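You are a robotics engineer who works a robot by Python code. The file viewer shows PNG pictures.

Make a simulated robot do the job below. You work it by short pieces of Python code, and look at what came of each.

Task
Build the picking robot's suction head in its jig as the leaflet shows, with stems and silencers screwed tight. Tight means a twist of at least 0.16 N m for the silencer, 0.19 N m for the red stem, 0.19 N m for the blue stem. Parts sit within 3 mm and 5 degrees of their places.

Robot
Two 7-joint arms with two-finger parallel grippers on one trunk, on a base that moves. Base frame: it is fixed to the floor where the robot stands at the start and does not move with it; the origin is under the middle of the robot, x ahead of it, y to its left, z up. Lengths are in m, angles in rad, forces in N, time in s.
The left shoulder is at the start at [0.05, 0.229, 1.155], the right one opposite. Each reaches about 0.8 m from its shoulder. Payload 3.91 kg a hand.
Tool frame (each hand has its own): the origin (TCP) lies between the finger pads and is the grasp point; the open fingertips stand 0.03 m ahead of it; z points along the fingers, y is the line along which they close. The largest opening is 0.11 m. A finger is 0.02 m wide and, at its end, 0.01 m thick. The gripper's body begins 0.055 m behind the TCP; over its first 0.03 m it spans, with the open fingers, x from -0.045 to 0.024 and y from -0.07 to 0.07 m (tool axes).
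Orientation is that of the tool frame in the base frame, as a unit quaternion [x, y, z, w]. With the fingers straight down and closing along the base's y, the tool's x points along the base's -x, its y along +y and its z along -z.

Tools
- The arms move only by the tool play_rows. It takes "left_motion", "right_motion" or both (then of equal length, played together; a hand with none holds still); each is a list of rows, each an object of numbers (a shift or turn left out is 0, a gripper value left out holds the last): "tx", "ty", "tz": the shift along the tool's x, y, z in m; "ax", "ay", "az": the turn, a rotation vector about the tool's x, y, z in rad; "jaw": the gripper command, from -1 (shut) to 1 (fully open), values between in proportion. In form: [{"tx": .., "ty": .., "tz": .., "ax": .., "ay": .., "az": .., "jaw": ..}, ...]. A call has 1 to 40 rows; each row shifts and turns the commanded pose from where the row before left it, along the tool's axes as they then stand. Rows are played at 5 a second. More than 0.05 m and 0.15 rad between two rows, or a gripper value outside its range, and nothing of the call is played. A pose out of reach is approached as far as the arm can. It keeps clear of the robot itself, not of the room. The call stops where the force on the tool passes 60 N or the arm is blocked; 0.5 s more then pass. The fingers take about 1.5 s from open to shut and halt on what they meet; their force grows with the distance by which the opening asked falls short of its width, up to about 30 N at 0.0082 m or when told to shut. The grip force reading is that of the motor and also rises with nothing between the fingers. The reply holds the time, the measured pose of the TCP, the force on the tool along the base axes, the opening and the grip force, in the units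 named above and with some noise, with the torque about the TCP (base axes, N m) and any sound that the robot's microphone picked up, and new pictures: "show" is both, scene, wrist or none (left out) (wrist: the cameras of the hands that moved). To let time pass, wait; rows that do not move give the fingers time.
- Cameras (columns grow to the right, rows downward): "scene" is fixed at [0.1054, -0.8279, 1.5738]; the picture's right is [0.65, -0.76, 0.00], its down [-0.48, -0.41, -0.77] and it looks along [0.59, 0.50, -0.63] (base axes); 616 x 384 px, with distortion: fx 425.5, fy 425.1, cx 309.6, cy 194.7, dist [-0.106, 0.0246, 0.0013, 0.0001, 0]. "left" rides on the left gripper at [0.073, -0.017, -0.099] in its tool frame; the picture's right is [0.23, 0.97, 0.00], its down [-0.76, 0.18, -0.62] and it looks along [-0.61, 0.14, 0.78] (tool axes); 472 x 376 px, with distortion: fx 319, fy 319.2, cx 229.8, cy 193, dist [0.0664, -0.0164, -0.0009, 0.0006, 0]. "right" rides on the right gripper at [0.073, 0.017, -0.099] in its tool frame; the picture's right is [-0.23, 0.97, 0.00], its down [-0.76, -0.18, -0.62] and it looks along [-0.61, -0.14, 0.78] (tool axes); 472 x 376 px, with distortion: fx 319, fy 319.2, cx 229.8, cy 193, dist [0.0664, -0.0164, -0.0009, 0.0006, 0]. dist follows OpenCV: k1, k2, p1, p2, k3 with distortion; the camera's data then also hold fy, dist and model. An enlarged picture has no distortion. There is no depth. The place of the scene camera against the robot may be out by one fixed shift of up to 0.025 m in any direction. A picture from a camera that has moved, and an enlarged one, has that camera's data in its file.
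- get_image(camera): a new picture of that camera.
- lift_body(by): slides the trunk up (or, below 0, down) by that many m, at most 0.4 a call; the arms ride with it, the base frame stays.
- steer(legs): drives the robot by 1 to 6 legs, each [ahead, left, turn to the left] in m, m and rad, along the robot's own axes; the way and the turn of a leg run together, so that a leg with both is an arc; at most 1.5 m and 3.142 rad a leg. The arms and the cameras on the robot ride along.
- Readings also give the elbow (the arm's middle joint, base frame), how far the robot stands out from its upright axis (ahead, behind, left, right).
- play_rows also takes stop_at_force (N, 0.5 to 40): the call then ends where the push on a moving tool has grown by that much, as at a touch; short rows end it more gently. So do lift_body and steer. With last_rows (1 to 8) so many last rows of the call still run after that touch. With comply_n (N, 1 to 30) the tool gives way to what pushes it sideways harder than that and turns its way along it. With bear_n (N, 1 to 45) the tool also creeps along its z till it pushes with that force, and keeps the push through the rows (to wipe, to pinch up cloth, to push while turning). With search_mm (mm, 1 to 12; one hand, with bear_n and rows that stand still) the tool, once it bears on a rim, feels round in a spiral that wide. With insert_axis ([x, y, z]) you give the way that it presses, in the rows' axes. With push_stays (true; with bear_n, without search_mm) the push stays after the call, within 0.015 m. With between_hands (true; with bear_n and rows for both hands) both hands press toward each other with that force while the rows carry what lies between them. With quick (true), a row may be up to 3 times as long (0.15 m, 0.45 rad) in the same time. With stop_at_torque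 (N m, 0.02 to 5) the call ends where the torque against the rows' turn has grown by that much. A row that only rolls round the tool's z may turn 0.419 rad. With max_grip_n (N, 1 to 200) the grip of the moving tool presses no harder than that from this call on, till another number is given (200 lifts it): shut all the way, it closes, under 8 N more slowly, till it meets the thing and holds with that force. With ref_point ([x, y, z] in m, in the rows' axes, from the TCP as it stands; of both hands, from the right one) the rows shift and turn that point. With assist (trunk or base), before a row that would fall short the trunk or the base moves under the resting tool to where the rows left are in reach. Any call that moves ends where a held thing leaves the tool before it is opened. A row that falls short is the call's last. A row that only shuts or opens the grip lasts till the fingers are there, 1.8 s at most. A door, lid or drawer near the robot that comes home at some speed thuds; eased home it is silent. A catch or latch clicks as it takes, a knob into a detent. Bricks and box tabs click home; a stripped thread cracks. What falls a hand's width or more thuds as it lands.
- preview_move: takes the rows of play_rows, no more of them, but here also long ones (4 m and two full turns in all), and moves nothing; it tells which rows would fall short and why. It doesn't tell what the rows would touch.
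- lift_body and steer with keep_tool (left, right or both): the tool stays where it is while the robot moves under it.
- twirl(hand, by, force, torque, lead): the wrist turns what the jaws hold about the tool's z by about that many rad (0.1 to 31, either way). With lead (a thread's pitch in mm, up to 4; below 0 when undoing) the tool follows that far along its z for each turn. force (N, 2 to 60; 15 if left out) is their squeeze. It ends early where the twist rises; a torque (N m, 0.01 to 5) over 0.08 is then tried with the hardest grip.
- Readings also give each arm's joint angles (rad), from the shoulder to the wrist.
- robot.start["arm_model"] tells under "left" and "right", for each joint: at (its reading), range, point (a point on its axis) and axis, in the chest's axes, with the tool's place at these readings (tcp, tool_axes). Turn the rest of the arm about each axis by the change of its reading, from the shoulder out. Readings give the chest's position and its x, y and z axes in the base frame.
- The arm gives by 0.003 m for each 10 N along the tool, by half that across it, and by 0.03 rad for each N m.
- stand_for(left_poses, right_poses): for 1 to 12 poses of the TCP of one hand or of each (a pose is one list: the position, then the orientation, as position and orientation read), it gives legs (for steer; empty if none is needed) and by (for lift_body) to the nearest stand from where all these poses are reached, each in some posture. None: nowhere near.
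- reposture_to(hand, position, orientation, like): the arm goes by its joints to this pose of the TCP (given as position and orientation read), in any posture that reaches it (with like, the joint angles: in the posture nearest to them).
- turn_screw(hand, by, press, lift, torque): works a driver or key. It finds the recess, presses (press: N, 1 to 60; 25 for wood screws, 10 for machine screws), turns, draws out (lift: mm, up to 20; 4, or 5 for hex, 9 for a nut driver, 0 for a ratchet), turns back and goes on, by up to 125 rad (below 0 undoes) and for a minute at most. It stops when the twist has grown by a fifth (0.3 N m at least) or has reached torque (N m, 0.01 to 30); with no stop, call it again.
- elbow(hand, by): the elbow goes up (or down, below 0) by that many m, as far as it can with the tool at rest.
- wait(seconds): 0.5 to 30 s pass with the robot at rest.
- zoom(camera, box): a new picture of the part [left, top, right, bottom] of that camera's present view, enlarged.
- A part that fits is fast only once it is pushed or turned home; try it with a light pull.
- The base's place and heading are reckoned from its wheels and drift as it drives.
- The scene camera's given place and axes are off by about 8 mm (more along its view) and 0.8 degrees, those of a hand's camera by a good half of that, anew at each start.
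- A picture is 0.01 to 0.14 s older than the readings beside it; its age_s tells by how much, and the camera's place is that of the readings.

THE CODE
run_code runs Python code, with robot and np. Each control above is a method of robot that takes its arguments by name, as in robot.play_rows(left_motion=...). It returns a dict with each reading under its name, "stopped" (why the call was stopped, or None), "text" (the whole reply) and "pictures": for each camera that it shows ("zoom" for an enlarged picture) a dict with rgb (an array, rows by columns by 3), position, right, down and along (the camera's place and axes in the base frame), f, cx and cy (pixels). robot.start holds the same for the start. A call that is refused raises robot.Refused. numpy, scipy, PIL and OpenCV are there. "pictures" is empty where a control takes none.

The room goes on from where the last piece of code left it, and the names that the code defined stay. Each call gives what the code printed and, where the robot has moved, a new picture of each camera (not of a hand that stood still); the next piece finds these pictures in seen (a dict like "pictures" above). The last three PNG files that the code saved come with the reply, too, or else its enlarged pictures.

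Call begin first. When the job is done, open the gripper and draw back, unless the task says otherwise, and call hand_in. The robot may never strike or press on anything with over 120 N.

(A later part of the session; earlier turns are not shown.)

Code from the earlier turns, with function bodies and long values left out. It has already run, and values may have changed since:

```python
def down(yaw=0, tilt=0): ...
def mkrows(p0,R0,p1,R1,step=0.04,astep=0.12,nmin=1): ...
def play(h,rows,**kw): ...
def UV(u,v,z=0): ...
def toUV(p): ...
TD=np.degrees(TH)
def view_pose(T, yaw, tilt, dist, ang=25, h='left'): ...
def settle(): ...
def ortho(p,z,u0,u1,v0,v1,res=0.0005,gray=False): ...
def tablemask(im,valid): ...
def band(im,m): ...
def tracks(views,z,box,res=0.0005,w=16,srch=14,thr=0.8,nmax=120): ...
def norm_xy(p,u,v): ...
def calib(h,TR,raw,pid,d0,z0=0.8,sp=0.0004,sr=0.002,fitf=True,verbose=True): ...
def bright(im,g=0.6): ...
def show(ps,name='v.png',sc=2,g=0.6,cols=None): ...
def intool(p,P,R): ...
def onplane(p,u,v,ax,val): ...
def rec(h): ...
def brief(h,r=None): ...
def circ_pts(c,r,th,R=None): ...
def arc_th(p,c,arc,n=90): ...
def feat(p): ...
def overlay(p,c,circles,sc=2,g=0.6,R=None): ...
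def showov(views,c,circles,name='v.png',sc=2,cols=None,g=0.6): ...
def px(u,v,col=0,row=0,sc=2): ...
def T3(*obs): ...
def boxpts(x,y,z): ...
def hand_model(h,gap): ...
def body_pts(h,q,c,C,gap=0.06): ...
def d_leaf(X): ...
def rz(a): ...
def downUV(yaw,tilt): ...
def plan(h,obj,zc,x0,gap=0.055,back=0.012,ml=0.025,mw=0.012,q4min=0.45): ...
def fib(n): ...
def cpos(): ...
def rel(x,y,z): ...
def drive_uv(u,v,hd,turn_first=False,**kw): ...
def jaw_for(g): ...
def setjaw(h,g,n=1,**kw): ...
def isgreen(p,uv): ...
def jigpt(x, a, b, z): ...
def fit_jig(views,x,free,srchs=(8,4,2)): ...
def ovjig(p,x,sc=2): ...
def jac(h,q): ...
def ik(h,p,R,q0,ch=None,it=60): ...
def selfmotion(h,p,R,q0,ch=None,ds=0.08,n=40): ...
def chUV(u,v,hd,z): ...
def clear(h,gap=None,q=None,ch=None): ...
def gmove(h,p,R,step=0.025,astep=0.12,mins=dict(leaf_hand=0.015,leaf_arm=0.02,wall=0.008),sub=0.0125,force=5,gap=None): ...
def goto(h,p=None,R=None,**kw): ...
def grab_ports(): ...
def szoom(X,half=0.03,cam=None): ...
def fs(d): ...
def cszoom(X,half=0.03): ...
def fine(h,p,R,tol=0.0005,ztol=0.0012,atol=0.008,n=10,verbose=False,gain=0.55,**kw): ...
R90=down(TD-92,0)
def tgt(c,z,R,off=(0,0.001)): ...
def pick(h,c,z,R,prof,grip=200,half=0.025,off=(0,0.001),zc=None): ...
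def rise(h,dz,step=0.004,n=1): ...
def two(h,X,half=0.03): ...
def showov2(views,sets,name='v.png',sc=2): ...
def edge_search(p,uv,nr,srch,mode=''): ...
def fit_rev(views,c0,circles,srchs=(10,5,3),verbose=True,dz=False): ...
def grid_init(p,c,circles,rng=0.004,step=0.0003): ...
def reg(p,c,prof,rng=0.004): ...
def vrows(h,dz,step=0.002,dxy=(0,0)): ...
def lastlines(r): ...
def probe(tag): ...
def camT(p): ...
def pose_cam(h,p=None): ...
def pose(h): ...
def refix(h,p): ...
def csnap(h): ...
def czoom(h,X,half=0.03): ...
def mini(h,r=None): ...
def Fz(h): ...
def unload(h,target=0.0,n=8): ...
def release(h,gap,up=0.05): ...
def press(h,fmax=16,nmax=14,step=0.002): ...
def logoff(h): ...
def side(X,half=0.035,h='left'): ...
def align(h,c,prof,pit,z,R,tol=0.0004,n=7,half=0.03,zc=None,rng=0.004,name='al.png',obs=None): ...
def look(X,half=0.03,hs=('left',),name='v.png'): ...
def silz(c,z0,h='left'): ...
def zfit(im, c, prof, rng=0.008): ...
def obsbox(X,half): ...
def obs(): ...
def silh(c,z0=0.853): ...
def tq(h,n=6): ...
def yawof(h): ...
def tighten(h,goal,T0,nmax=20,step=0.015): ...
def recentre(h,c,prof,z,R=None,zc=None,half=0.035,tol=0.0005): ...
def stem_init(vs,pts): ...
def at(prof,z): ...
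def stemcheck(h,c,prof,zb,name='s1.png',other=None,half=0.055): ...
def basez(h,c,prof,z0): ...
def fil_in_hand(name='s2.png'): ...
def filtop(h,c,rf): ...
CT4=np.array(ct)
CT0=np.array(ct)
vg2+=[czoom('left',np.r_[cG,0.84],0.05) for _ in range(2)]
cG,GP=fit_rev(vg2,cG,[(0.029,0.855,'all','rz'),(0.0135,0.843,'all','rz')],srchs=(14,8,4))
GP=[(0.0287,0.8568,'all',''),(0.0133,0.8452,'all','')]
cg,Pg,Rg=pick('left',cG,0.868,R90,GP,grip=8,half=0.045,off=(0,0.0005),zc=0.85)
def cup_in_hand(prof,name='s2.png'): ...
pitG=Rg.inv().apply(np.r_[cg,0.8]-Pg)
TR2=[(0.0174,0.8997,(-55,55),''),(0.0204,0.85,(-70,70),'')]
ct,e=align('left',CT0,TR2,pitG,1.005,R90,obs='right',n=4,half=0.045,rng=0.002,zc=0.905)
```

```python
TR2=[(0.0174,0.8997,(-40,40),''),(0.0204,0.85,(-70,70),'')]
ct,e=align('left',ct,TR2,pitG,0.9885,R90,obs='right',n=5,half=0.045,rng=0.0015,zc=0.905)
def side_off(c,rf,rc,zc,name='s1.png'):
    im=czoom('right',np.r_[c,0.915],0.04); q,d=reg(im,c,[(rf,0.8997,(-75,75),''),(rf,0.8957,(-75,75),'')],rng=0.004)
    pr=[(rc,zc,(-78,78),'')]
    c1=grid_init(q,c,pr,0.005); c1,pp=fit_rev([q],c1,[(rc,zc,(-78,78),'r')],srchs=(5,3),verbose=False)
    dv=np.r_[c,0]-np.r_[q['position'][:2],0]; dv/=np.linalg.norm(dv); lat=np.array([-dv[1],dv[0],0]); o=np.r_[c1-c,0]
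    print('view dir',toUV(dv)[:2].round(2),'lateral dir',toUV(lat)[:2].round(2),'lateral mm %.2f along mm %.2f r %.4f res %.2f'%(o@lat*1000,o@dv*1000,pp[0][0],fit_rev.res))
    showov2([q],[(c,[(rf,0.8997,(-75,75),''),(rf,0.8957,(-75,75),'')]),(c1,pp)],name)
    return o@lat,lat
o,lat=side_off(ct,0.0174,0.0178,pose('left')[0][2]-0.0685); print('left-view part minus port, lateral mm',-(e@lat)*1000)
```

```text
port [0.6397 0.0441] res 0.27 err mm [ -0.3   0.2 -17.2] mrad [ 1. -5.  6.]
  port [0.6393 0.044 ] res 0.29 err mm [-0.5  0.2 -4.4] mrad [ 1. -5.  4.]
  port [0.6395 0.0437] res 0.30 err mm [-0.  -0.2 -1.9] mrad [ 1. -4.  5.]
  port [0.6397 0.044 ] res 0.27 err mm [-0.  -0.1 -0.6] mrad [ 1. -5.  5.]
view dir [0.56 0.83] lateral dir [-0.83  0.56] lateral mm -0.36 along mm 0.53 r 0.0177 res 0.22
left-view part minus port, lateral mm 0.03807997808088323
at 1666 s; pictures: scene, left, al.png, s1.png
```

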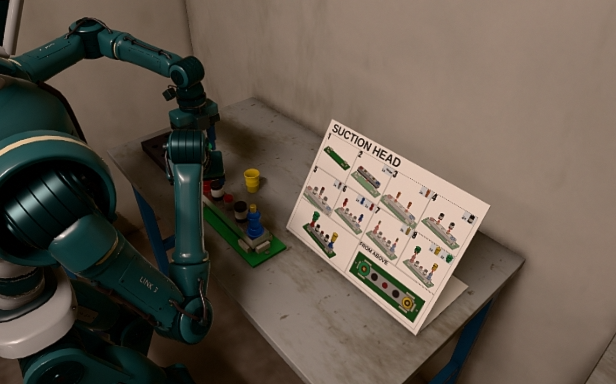

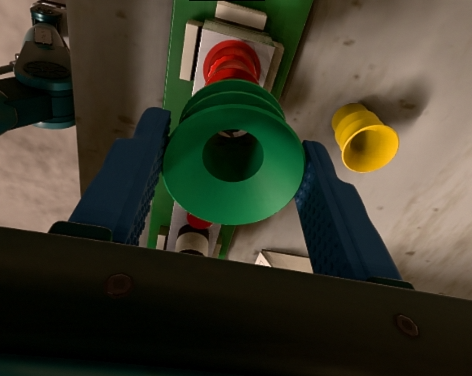

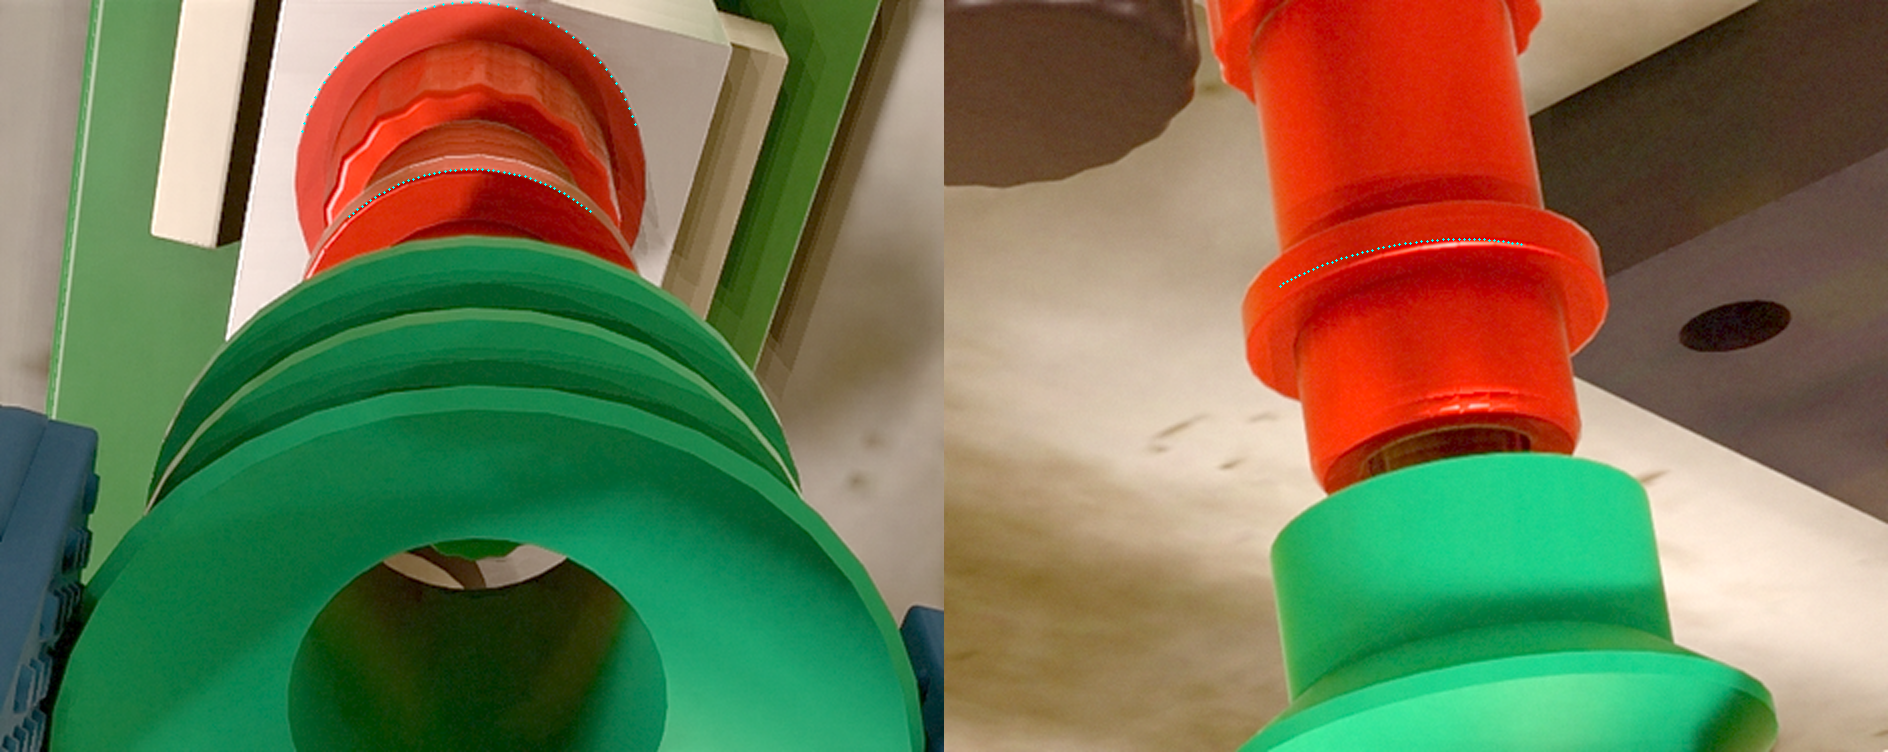

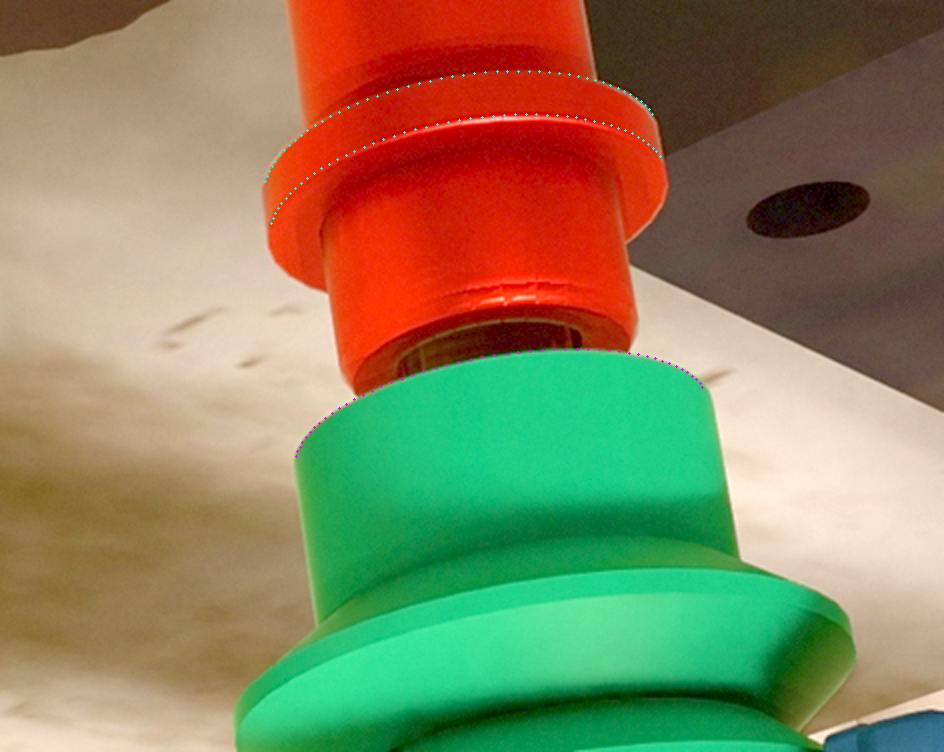

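```python
r=play('left',vrows('left',0.023,0.001),stop_at_force=5); mini('left',r); settle(); mini('left')
X=np.r_[ct,0.92]
ih3=cup_in_hand(GP)
show([czoom('right',X,0.055)],'s1.png')
```

```text
uvz [0.6387 0.0463 0.9679] F [0.2 1.5 0.7] T [-0.02 -0.1  -0.04] gap 0.0566 heard: snap | stopped in row 24 (left hand): the force on the tool changed by as much as was asked; the commanded pose now lies on the row's line, as far along as the tool got
   uvz [0.6387 0.0463 0.968 ] F [0.3 2.2 0.6] T [ 0.06 -0.09  0.  ] gap 0.0566 
 in tool [-0.0022  0.0007  0.0117] res 1.16
 in tool [-0.0023  0.0006  0.0233] res 0.22
at 1673 s; pictures: scene, left, s2.png, s1.png
```

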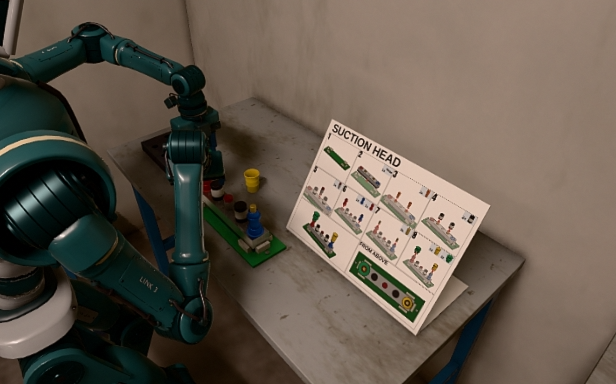

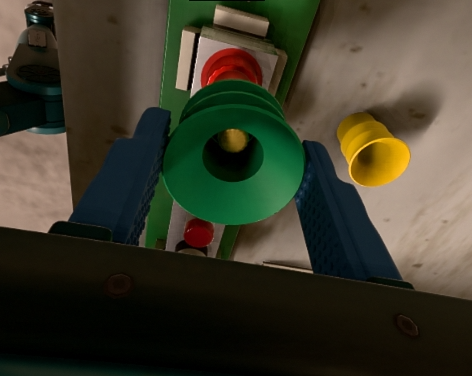

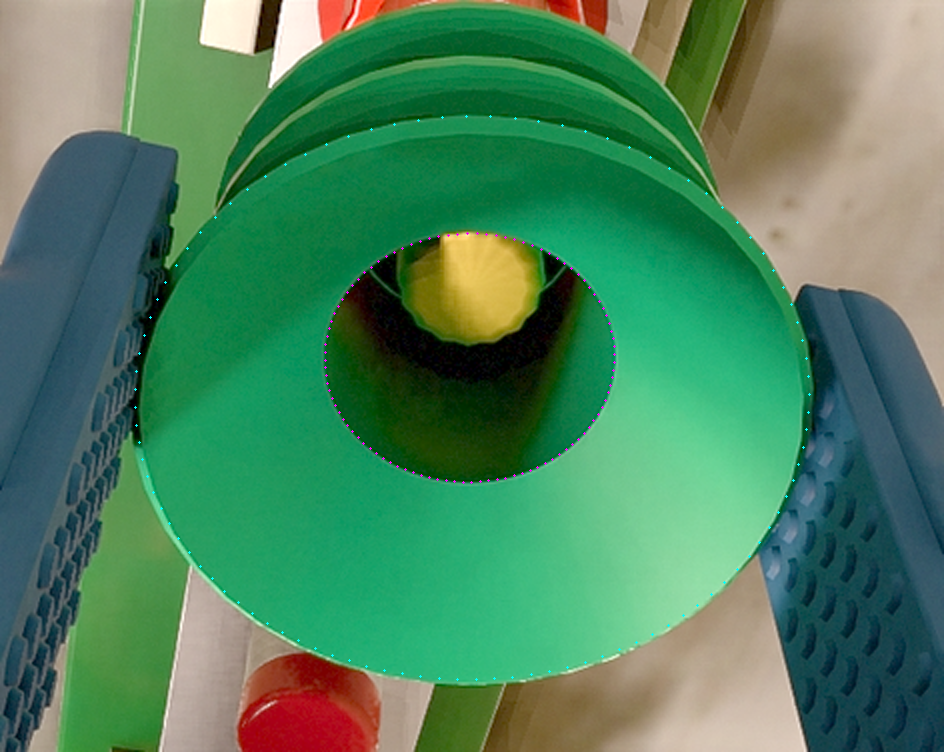

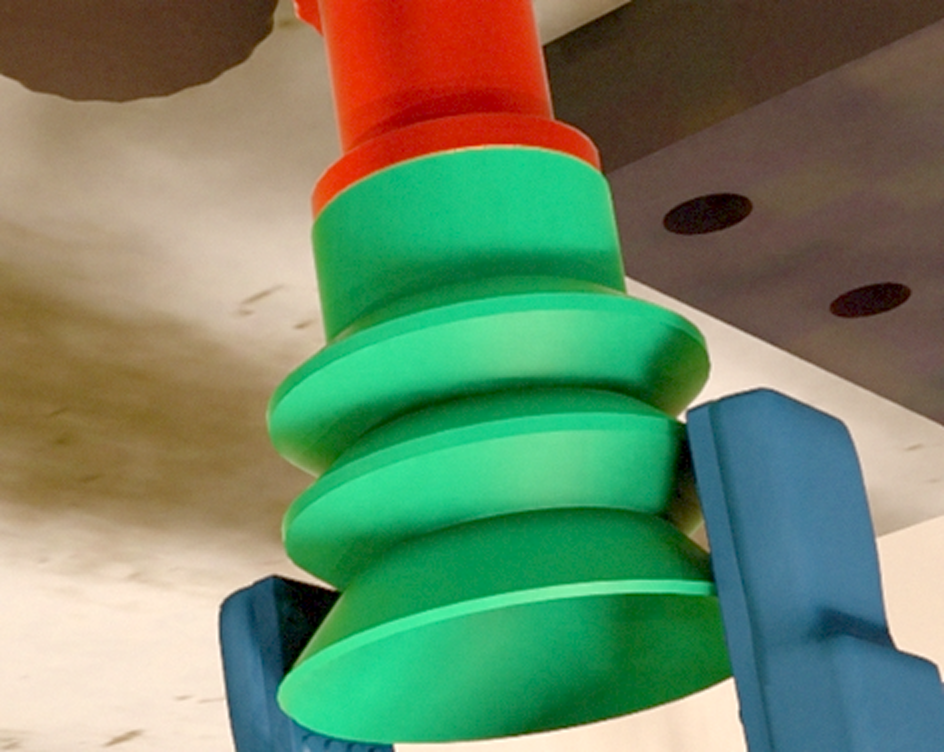

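```python
press('left',9,nmax=4,step=0.0015)
unload('left',0); unload('left',-3.5,n=3); unload('left',0)
release('left',0.074,0.06); settle()
show([czoom('left',np.r_[ct,0.945],0.05),czoom('right',X,0.065)],'s1.png')
```

```text
uvz [0.6386 0.0463 0.9681] F [-0.2  1.3  2.9] T [ 0.01 -0.14  0.02] gap 0.0566 
   uvz [0.6386 0.0463 0.9678] F [-0.7  2.   6. ] T [ 0.02 -0.07  0.  ] gap 0.0566 
   uvz [0.6391 0.0465 0.9672] F [-0.6  1.9  8. ] T [ 0.08 -0.01  0.  ] gap 0.0566 
   uvz [0.6387 0.0466 0.9666] F [-0.4  2.7 13.3] T [0.01 0.04 0.03] gap 0.0566 
   uvz [0.6384 0.0469 0.968 ] F [ 0.3 -1.2  0.8] T [-0.03 -0.14  0.01] gap 0.0566 
   uvz [0.6383 0.0466 0.9679] F [-1.   0.5 -3.3] T [-0.04 -0.1  -0.03] gap 0.0566 
   uvz [0.6377 0.0467 0.9673] F [-0.9  0.2 -0.8] T [-0.   -0.11 -0.01] gap 0.0566 
   uvz [0.6378 0.0468 0.9673] F [-0.3  0.1 -0.7] T [-0.02 -0.01  0.  ] gap 0.0738
at 1688 s; pictures: scene, left, s1.png
```

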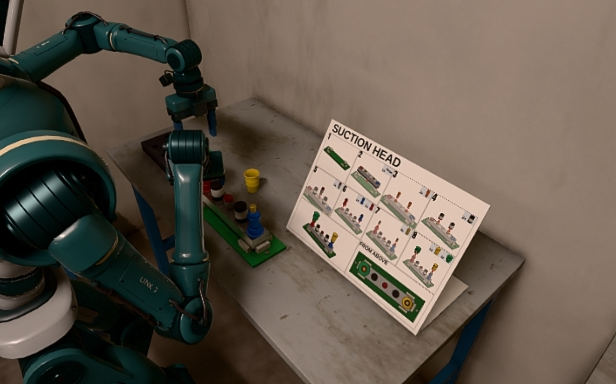

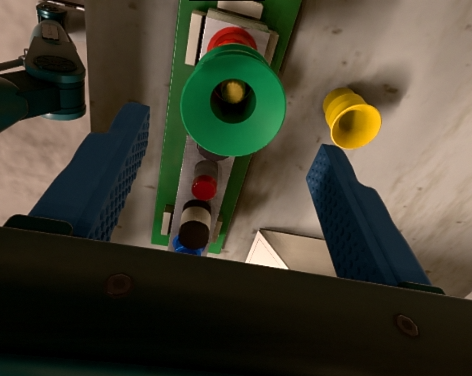

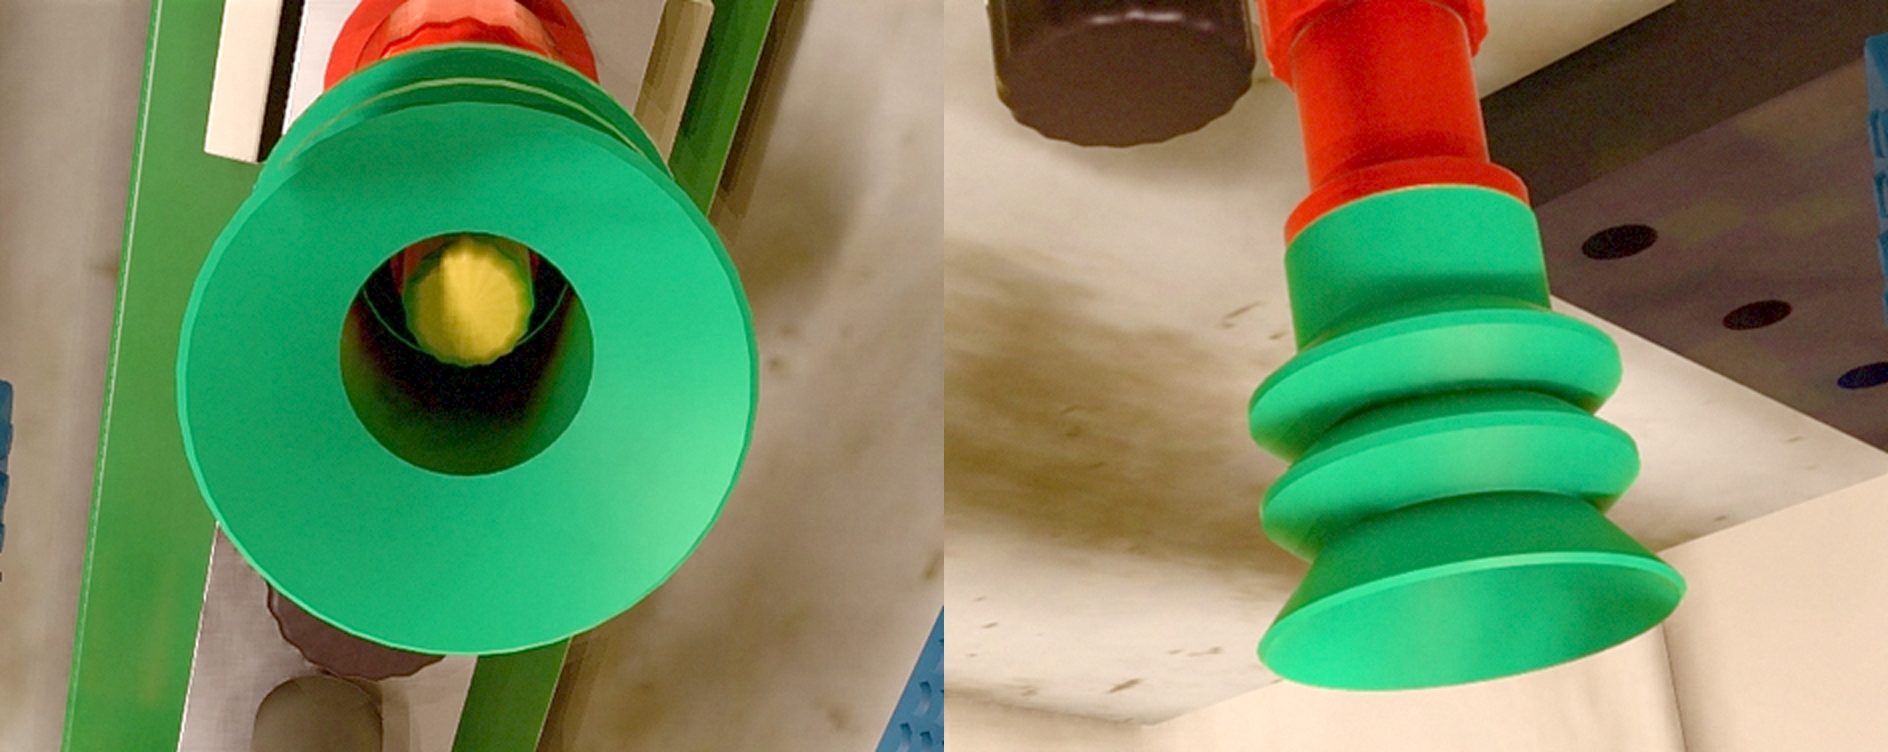

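```python
T=np.r_[CT4,0.895]; p0,R0=pose('right')
for yaw,tl,d in ((56,-36,0.32),(60,-36,0.32),(64,-36,0.32),(68,-34,0.32)):
    p,Rv=view_pose(T,TD+yaw,tl,d,ang=28,h='right'); pm=UV(0.555,-0.24,0.995); Rm=R0
    tx=robot.preview_move(right_motion=mkrows(p0,R0,pm,Rm,0.02,0.12)+mkrows(pm,Rm,p,Rv,0.02,0.12))['text']; print(yaw,tl,toUV(p),tx[:120])
    if 'every row' in tx:
        goto('right',pm,Rm,step=0.02); goto('right',p,Rv,step=0.02); print(clear('right')); break
cY=UV(0.76,0.01,0)[:2]; R175=down(TD-175,0)
goto('left',np.r_[cY,1.03],R90,step=0.02,jaw=jaw_for(0.062))
goto('left',np.r_[cY,0.95],R90,step=0.01,stop_at_force=4); settle()
vy=[czoom('left',np.r_[cY,0.84],0.045) for _ in range(2)]
goto('left',np.r_[cY,0.95],R175,step=0.01); settle(); print(clear('left'))
vy+=[czoom('left',np.r_[cY,0.84],0.045) for _ in range(2)]
show([vy[0],vy[2]],'s1.png')
```

```text
56 -36 [ 0.5352 -0.321   0.9978] every row is in reach
r t 1689.9 uvz [ 0.5545 -0.2395  0.9956] z [ 0.291  0.513 -0.808] yaw 60.2 F [ 0.6 -0.  -0.8] T [-0.01 -0.   -0.02] gap 0.0797 gf 0.1 q [ 0.12  0.51  0.04  2.39 -2.05  1.82  2.77] el [ 0.31 -0.43  0.94] 
r t 1691.3 uvz [ 0.536  -0.3217  0.9978] z [ 0.329  0.483 -0.811] yaw 56.1 F [ 0.1  0.3 -0.3] T [ 0.04 -0.03  0.  ] gap 0.0797 gf 0.1 q [-0.11  0.67  0.37  2.38 -1.85  1.73  2.66] el [ 0.25 -0.48  0.96] 
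{'leaf_hand': 0.195, 'leaf_arm': 0.341, 'wall': 0.5, 'low': 0.097}
l t 1693.2 uvz [0.7609 0.011  1.0306] z [-0.005 -0.001 -1.   ] yaw -91.7 F [-0.6  0.3 -1.2] T [-0.01  0.02 -0.03] gap 0.0614 gf 0.1 q [ 1.66  0.22 -1.69  1.11  1.7  -1.52 -0.73] el [0.55 0.23 1.23] 
l t 1696.8 uvz [0.759  0.009  0.9477] z [ 0.003 -0.002 -1.   ] yaw -92.4 F [-0.3  0.4 -0.7] T [-0.02  0.03 -0.02] gap 0.0614 gf 0.1 q [ 1.52  0.21 -1.72  1.1   1.6  -1.4  -0.73] el [0.56 0.22 1.19] 
l t 1700.3 uvz [0.7603 0.0108 0.9491] z [-0.003 -0.002 -1.   ] yaw -174.7 F [ 0.6  0.2 -0.6] T [-0.03  0.03  0.04] gap 0.0614 gf 0.1 q [ 1.5   0.21 -1.7   1.09  1.58 -1.42 -2.18] el [0.56 0.23 1.19] 
{'leaf_hand': 0.121, 'leaf_arm': 0.172, 'wall': 0.224, 'low': 0.118}
at 1701 s; pictures: scene, right, left, s1.png
```

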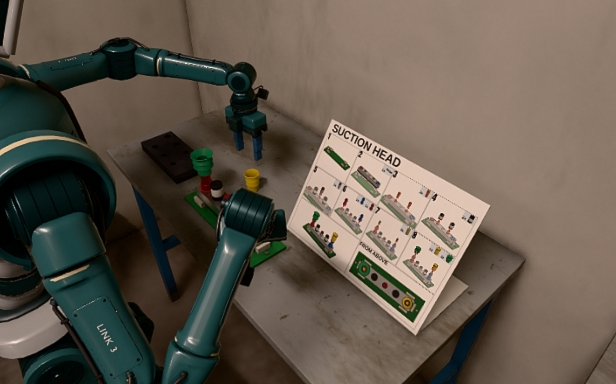

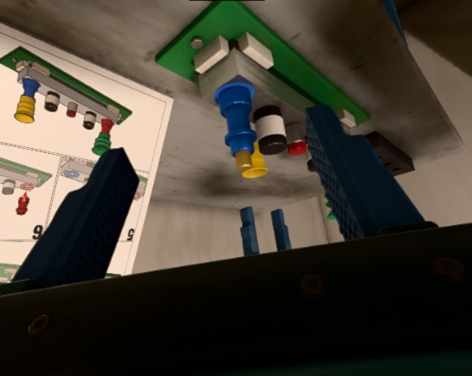

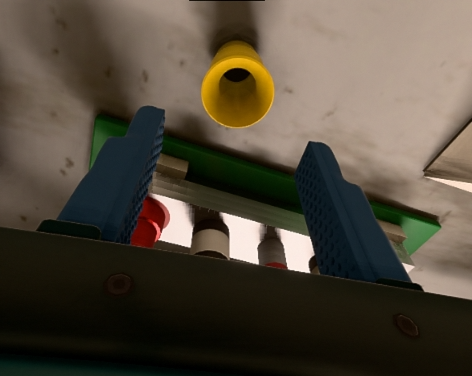

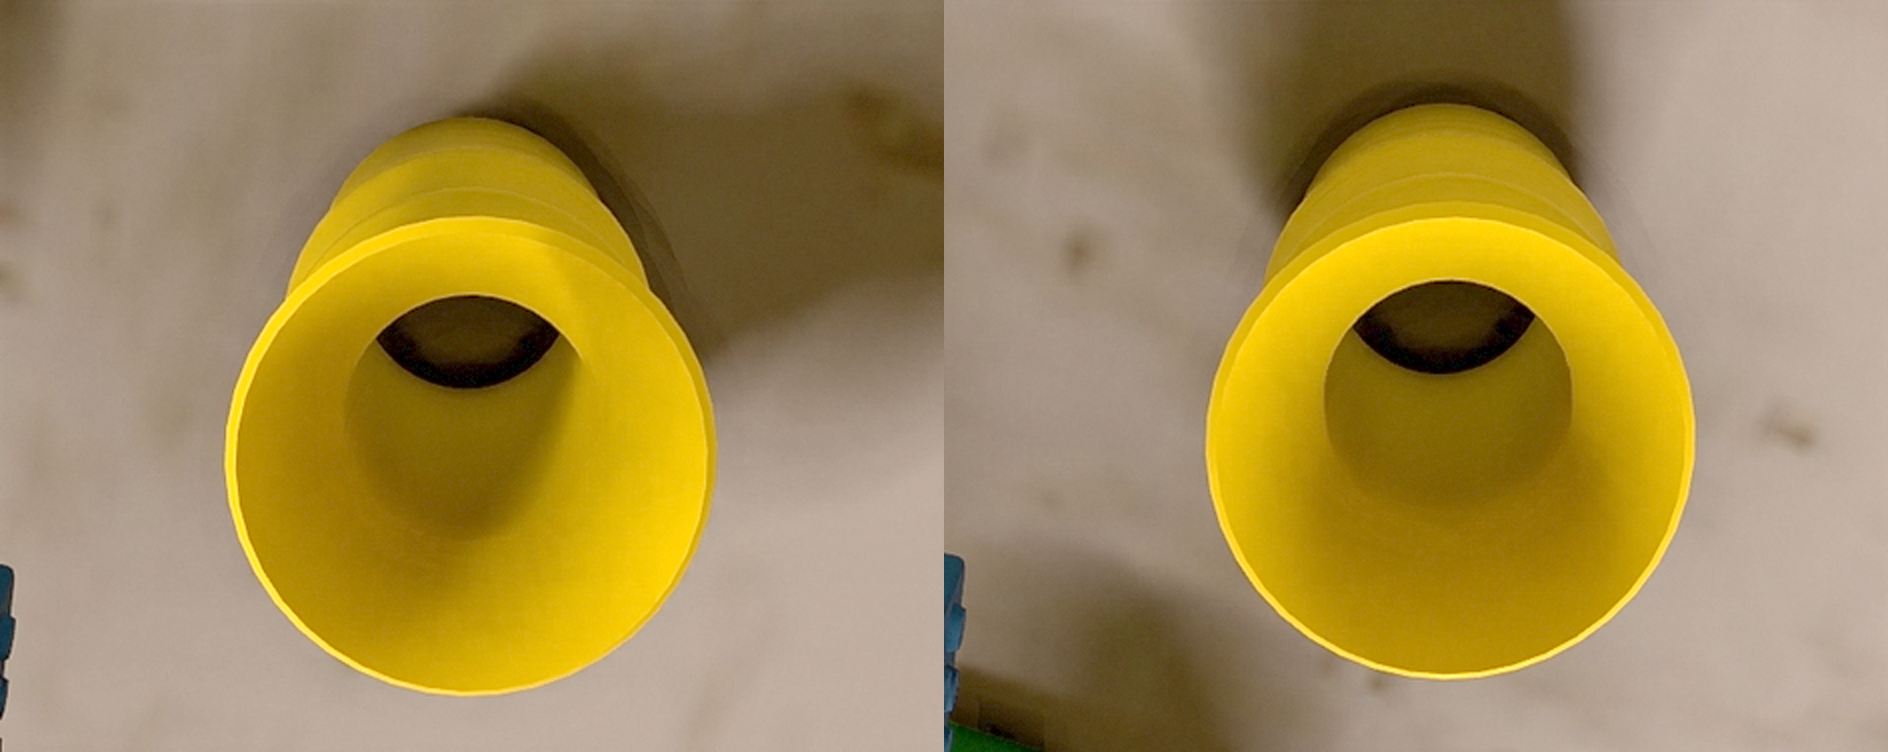

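```python
Xl,e=T3((vy[0],*px(470,455)),(vy[2],*px(1450-944,442))); print(Xl,e)
yp=[(0.0217,0.858,'all','rz'),(0.0116,0.843,(-60,60),'rz'),(0.0116,0.80,(140,220),'r'),(0.0156,0.80,(-35,35),'r')]
for v in (vy[0],vy[2]): 
    c=grid_init(v,UV(*Xl)[:2],yp[:1],0.003); fit_rev([v],c,yp,srchs=(12,6,3))
cY,YP=fit_rev(vy,UV(*Xl)[:2],yp,srchs=(14,8,4))
showov2([vy[0],vy[2]],[(cY,YP)],'s1.png')
```

```text
[0.7599 0.0071 0.8542] [0.3 0.3]
axis uv [0.7604 0.0064] circles [(0.0219, 0.8551), (0.0119, 0.8438), (0.0121, 0.8), (0.0165, 0.8)] med res 0.18
axis uv [0.7589 0.0066] circles [(0.0218, 0.8546), (0.0119, 0.8435), (0.012, 0.8), (0.0166, 0.8)] med res 0.15
axis uv [0.76   0.0073] circles [(0.0216, 0.8577), (0.0117, 0.8466), (0.0131, 0.8), (0.0156, 0.8)] med res 0.80
at 1701 s; pictures: s1.png
```

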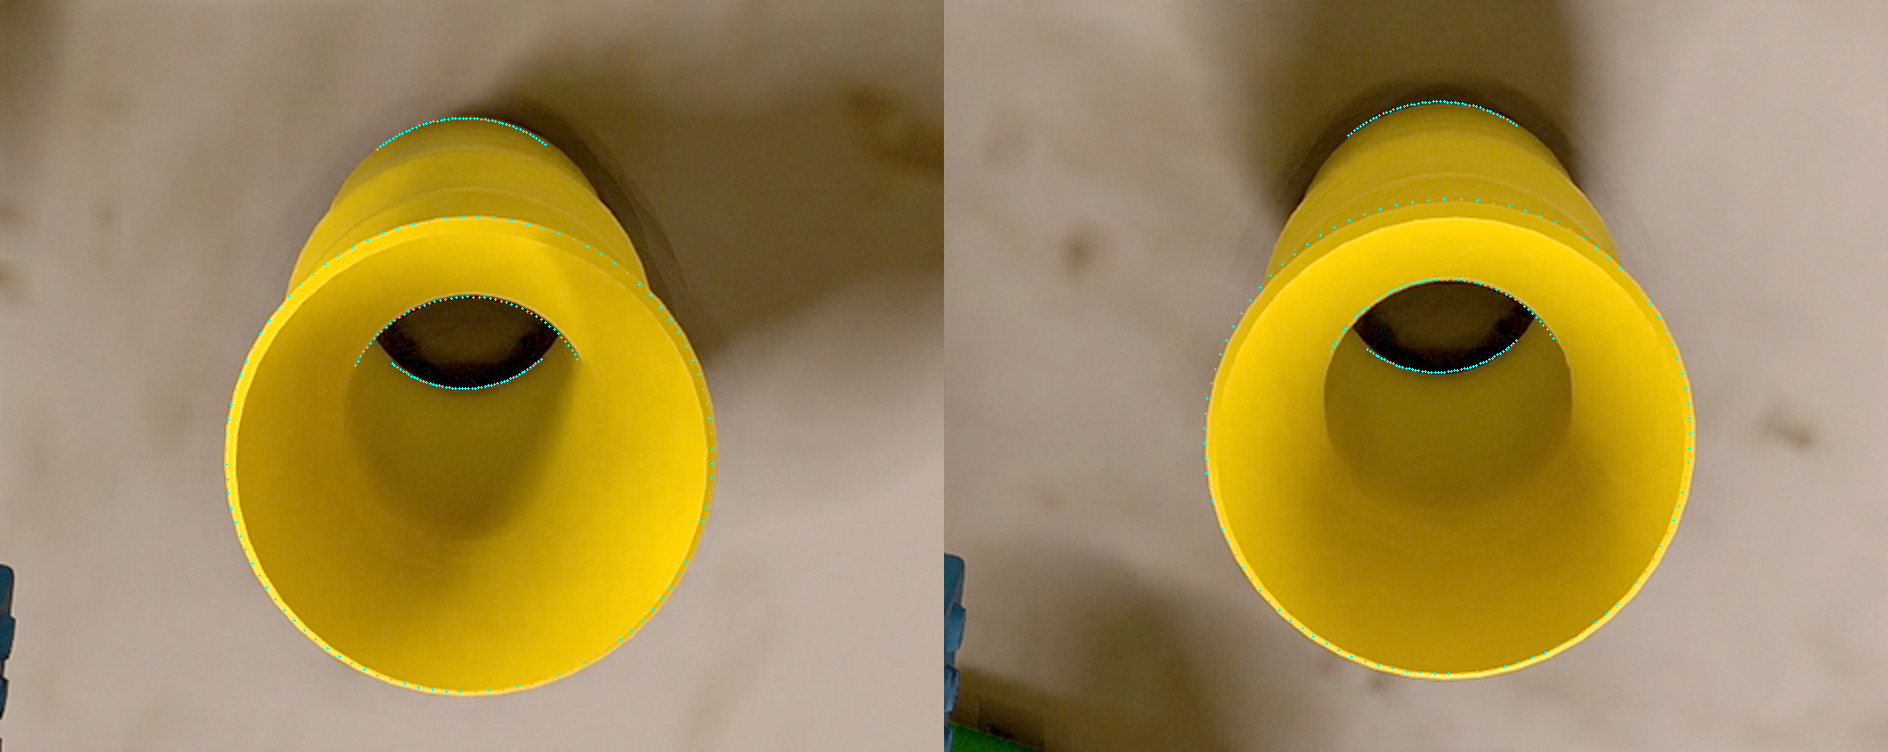

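```python
YP=[(0.0217,0.8565,'all',''),(0.0118,0.845,(-75,75),'')]
cY,_=fit_rev([vy[2]],cY,YP,srchs=(10,6,3))
goto('left',np.r_[cY,0.90],R175,step=0.01,stop_at_force=4); print(clear('left'))
cg,Pg,Rg=pick('left',cY,0.868,R175,YP,grip=8,half=0.04,off=(0,0.0005),zc=0.85); print(clear('left'))
play('left',[{'jaw':-1},{},{}],max_grip_n=22); settle(); brief('left')
ih0=cup_in_hand(YP,'s1.png')
rise('left',0.02,n=2)
ih1=cup_in_hand(YP)
```

```text
axis uv [0.7595 0.0068] circles [(0.0217, 0.8565), (0.0118, 0.845)] med res 0.50
l t 1703.2 uvz [0.7603 0.0074 0.899 ] z [ 0.002  0.002 -1.   ] yaw -175.4 F [ 0.8 -0.3  0. ] T [0.02 0.02 0.  ] gap 0.0614 gf 0.0 q [ 1.42  0.17 -1.74  1.02  1.54 -1.33 -2.2 ] el [0.56 0.21 1.16] 
{'leaf_hand': 0.112, 'leaf_arm': 0.155, 'wall': 0.224, 'low': 0.068}
(0, array([ 0.2,  0.1, -0.6]), array([-2.3, -0. ,  3.2]))
before grip, in tool [0.0011 0.0001 0.0226]
l t 1707.4 uvz [0.7592 0.0072 0.8686] z [-0.     0.002 -1.   ] yaw -174.8 F [0.4 0.1 0.4] T [ 0.05 -0.01 -0.03] gap 0.042 gf 8.1 q [ 1.37  0.15 -1.74  0.97  1.52 -1.29 -2.22] el [0.55 0.21 1.14] 
after grip, in tool [0.001  0.0005 0.0226]
{'leaf_hand': 0.112, 'leaf_arm': 0.147, 'wall': 0.225, 'low': 0.038}
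l t 1708.6 uvz [0.7592 0.0072 0.8686] z [-0.     0.002 -1.   ] yaw -174.8 F [-0.3 -0.1  0.3] T [ 0.   -0.02  0.  ] gap 0.0414 gf 20.4 q [ 1.37  0.15 -1.74  0.97  1.52 -1.29 -2.22] el [0.55 0.21 1.14] 
 in tool [0.001  0.0004 0.0121] res 0.62
 in tool [0.0011 0.0005 0.0236] res 0.14
l t 1710.1 uvz [0.7597 0.0075 0.8793] z [ 0.002  0.002 -1.   ] yaw -174.8 F [ 0.6 -0.3 -0.8] T [0.03 0.01 0.  ] gap 0.0414 gf 19.8 q [ 1.38  0.16 -1.74  0.99  1.52 -1.31 -2.21] el [0.55 0.21 1.15] 
l t 1711.1 uvz [0.7592 0.0067 0.8886] z [ 0.001  0.002 -1.   ] yaw -174.8 F [-0.4  0.5 -0.1] T [-0.02 -0.03  0.04] gap 0.0414 gf 19.8 q [ 1.4   0.17 -1.73  1.01  1.52 -1.32 -2.2 ] el [0.55 0.21 1.15] 
 in tool [0.0009 0.0004 0.0121] res 0.78
 in tool [0.0012 0.0005 0.0236] res 0.44
at 1712 s; pictures: scene, left, pick.png, s1.png, s2.png
```

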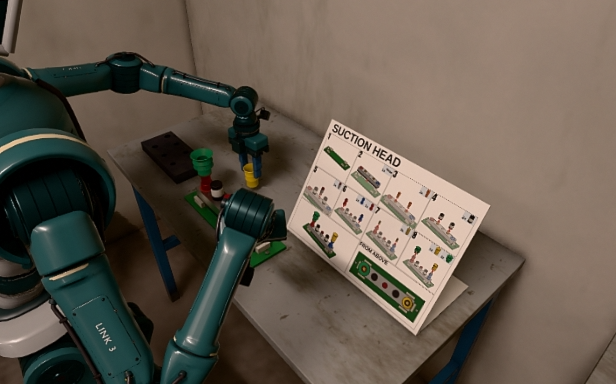

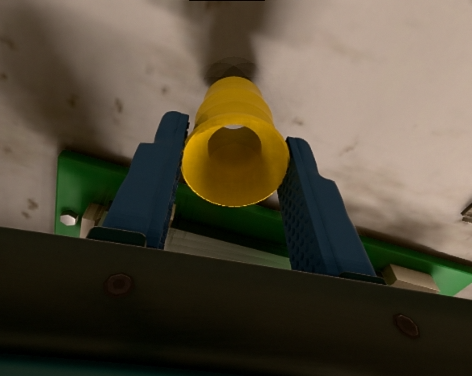

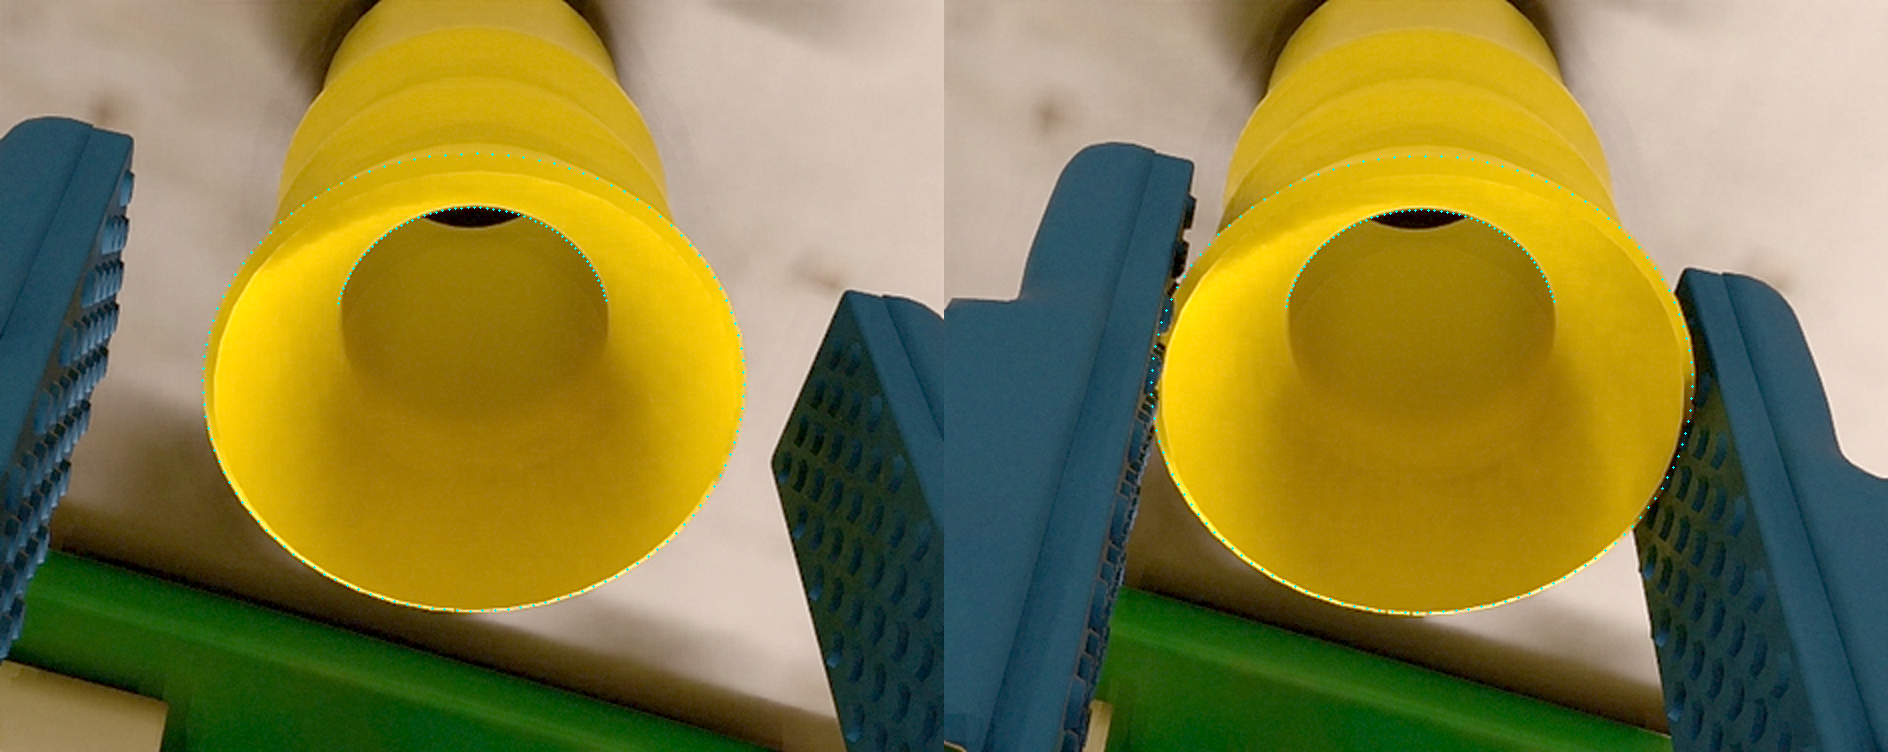

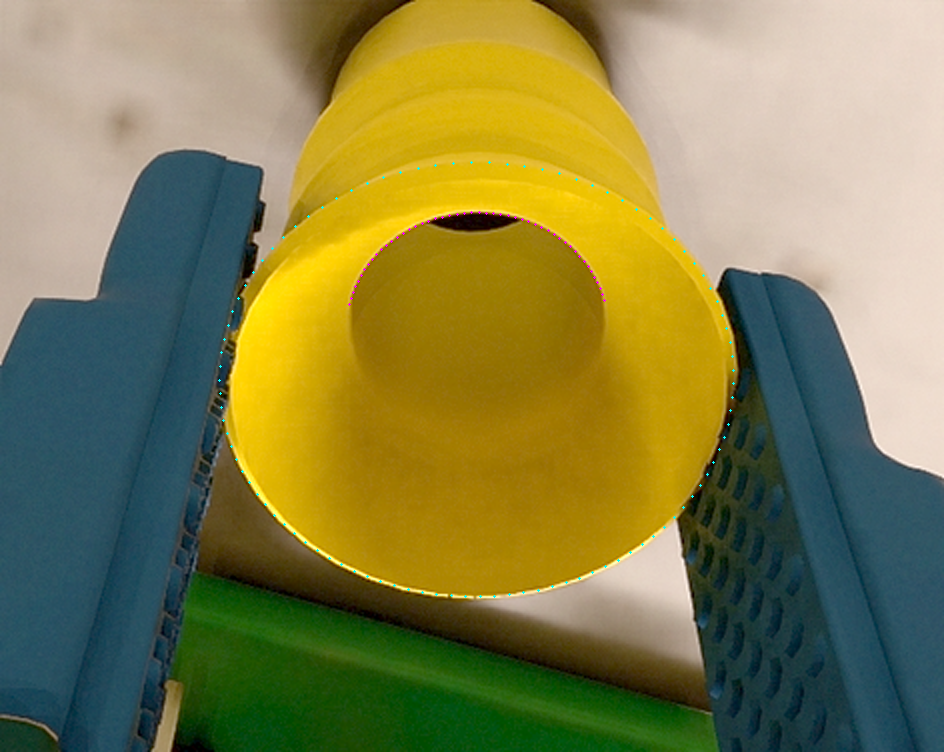

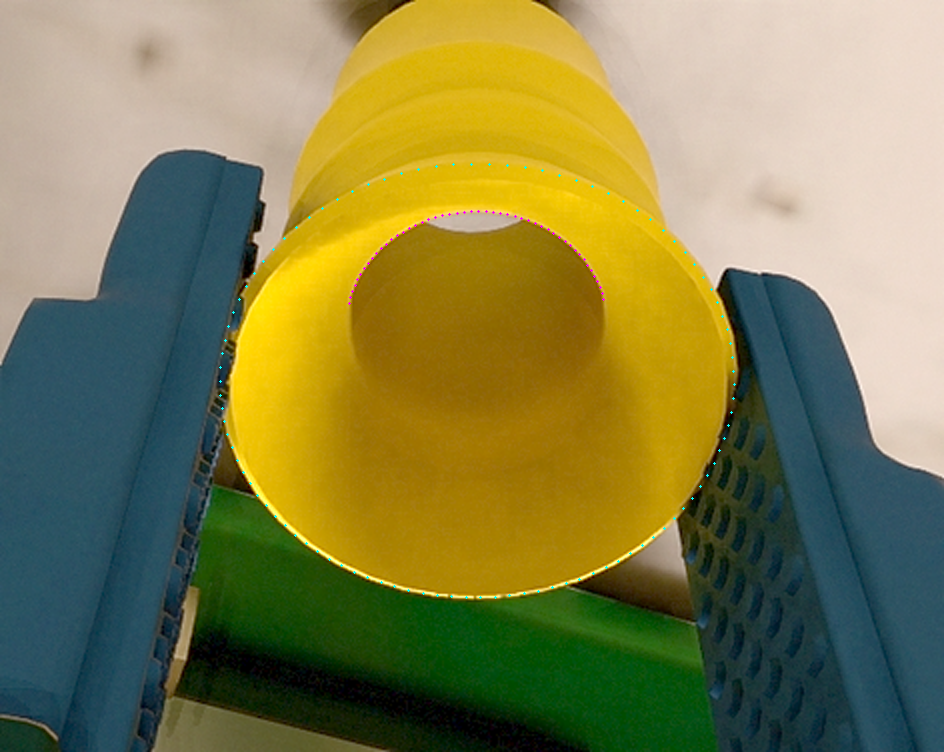

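```python
pitY=Rg.inv().apply(np.r_[cg,0.8]-Pg); print('bottom in tool',pitY)
rise('left',0.15,step=0.015)
goto('left',UV(0.72,-0.03,1.04),R90,step=0.015,astep=0.08)
goto('left',tgt(CT4,1.035,R90,pitY[:2]),R90,step=0.015); print(clear('left'))
goto('left',tgt(CT4,1.008,R90,pitY[:2]),R90,step=0.006,stop_at_force=4); settle()
ih2=cup_in_hand(YP)
TB2=[(0.0159,0.8995,(-50,50),''),(0.0204,0.85,(-60,60),'')]
ct,e=align('left',CT4,TB2,pitY,1.005,R90,obs='right',n=3,half=0.045,rng=0.002,zc=0.905)
```

```text
bottom in tool [0.001  0.0006 0.0686]
l t 1718.1 uvz [0.7594 0.0057 1.0393] z [ 0.     0.002 -1.   ] yaw -174.8 F [ 0.1 -0.4  0.4] T [-0.03 -0.01  0.01] gap 0.0414 gf 19.3 q [ 1.67  0.21 -1.66  1.11  1.69 -1.55 -2.16] el [0.56 0.23 1.23] 
l t 1722.5 uvz [ 0.7208 -0.028   1.0394] z [-0.005 -0.002 -1.   ] yaw -91.9 F [ 0.   0.6 -0.4] T [-0.02 -0.02  0.04] gap 0.0414 gf 19.7 q [ 1.7   0.2  -1.7   1.26  1.73 -1.51 -0.56] el [0.55 0.22 1.24] 
l t 1725.4 uvz [ 0.6303 -0.1825  1.0348] z [ 0.006 -0.    -1.   ] yaw -92.1 F [-0.2 -0.6 -0.7] T [ 0.   -0.01  0.  ] gap 0.0414 gf 20.1 q [ 1.68 -0.18 -1.66  1.21  1.71 -1.5  -0.24] el [0.55 0.11 1.24] 
{'leaf_hand': 0.147, 'leaf_arm': 0.244, 'wall': 0.404, 'low': 0.204}
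l t 1726.9 uvz [ 0.6295 -0.1829  1.0062] z [-0.004  0.    -1.   ] yaw -92.1 F [ 0.8 -0.6  0.1] T [-0.02 -0.    0.  ] gap 0.0414 gf 19.9 q [ 1.66 -0.18 -1.71  1.2   1.71 -1.46 -0.24] el [0.55 0.1  1.22] 
 in tool [0.0012 0.0006 0.0121] res 0.39
 in tool [0.0012 0.0005 0.0236] res 0.22
  port [ 0.6306 -0.1813] res 0.31 err mm [ 0.7  0.8 -1.2] mrad [-4.  0. -1.]
  port [ 0.6311 -0.1812] res 0.26 err mm [ 0.   0.1 -1.1] mrad [-3.  0. -1.]
at 1729 s; pictures: scene, left, s2.png, al.png
```

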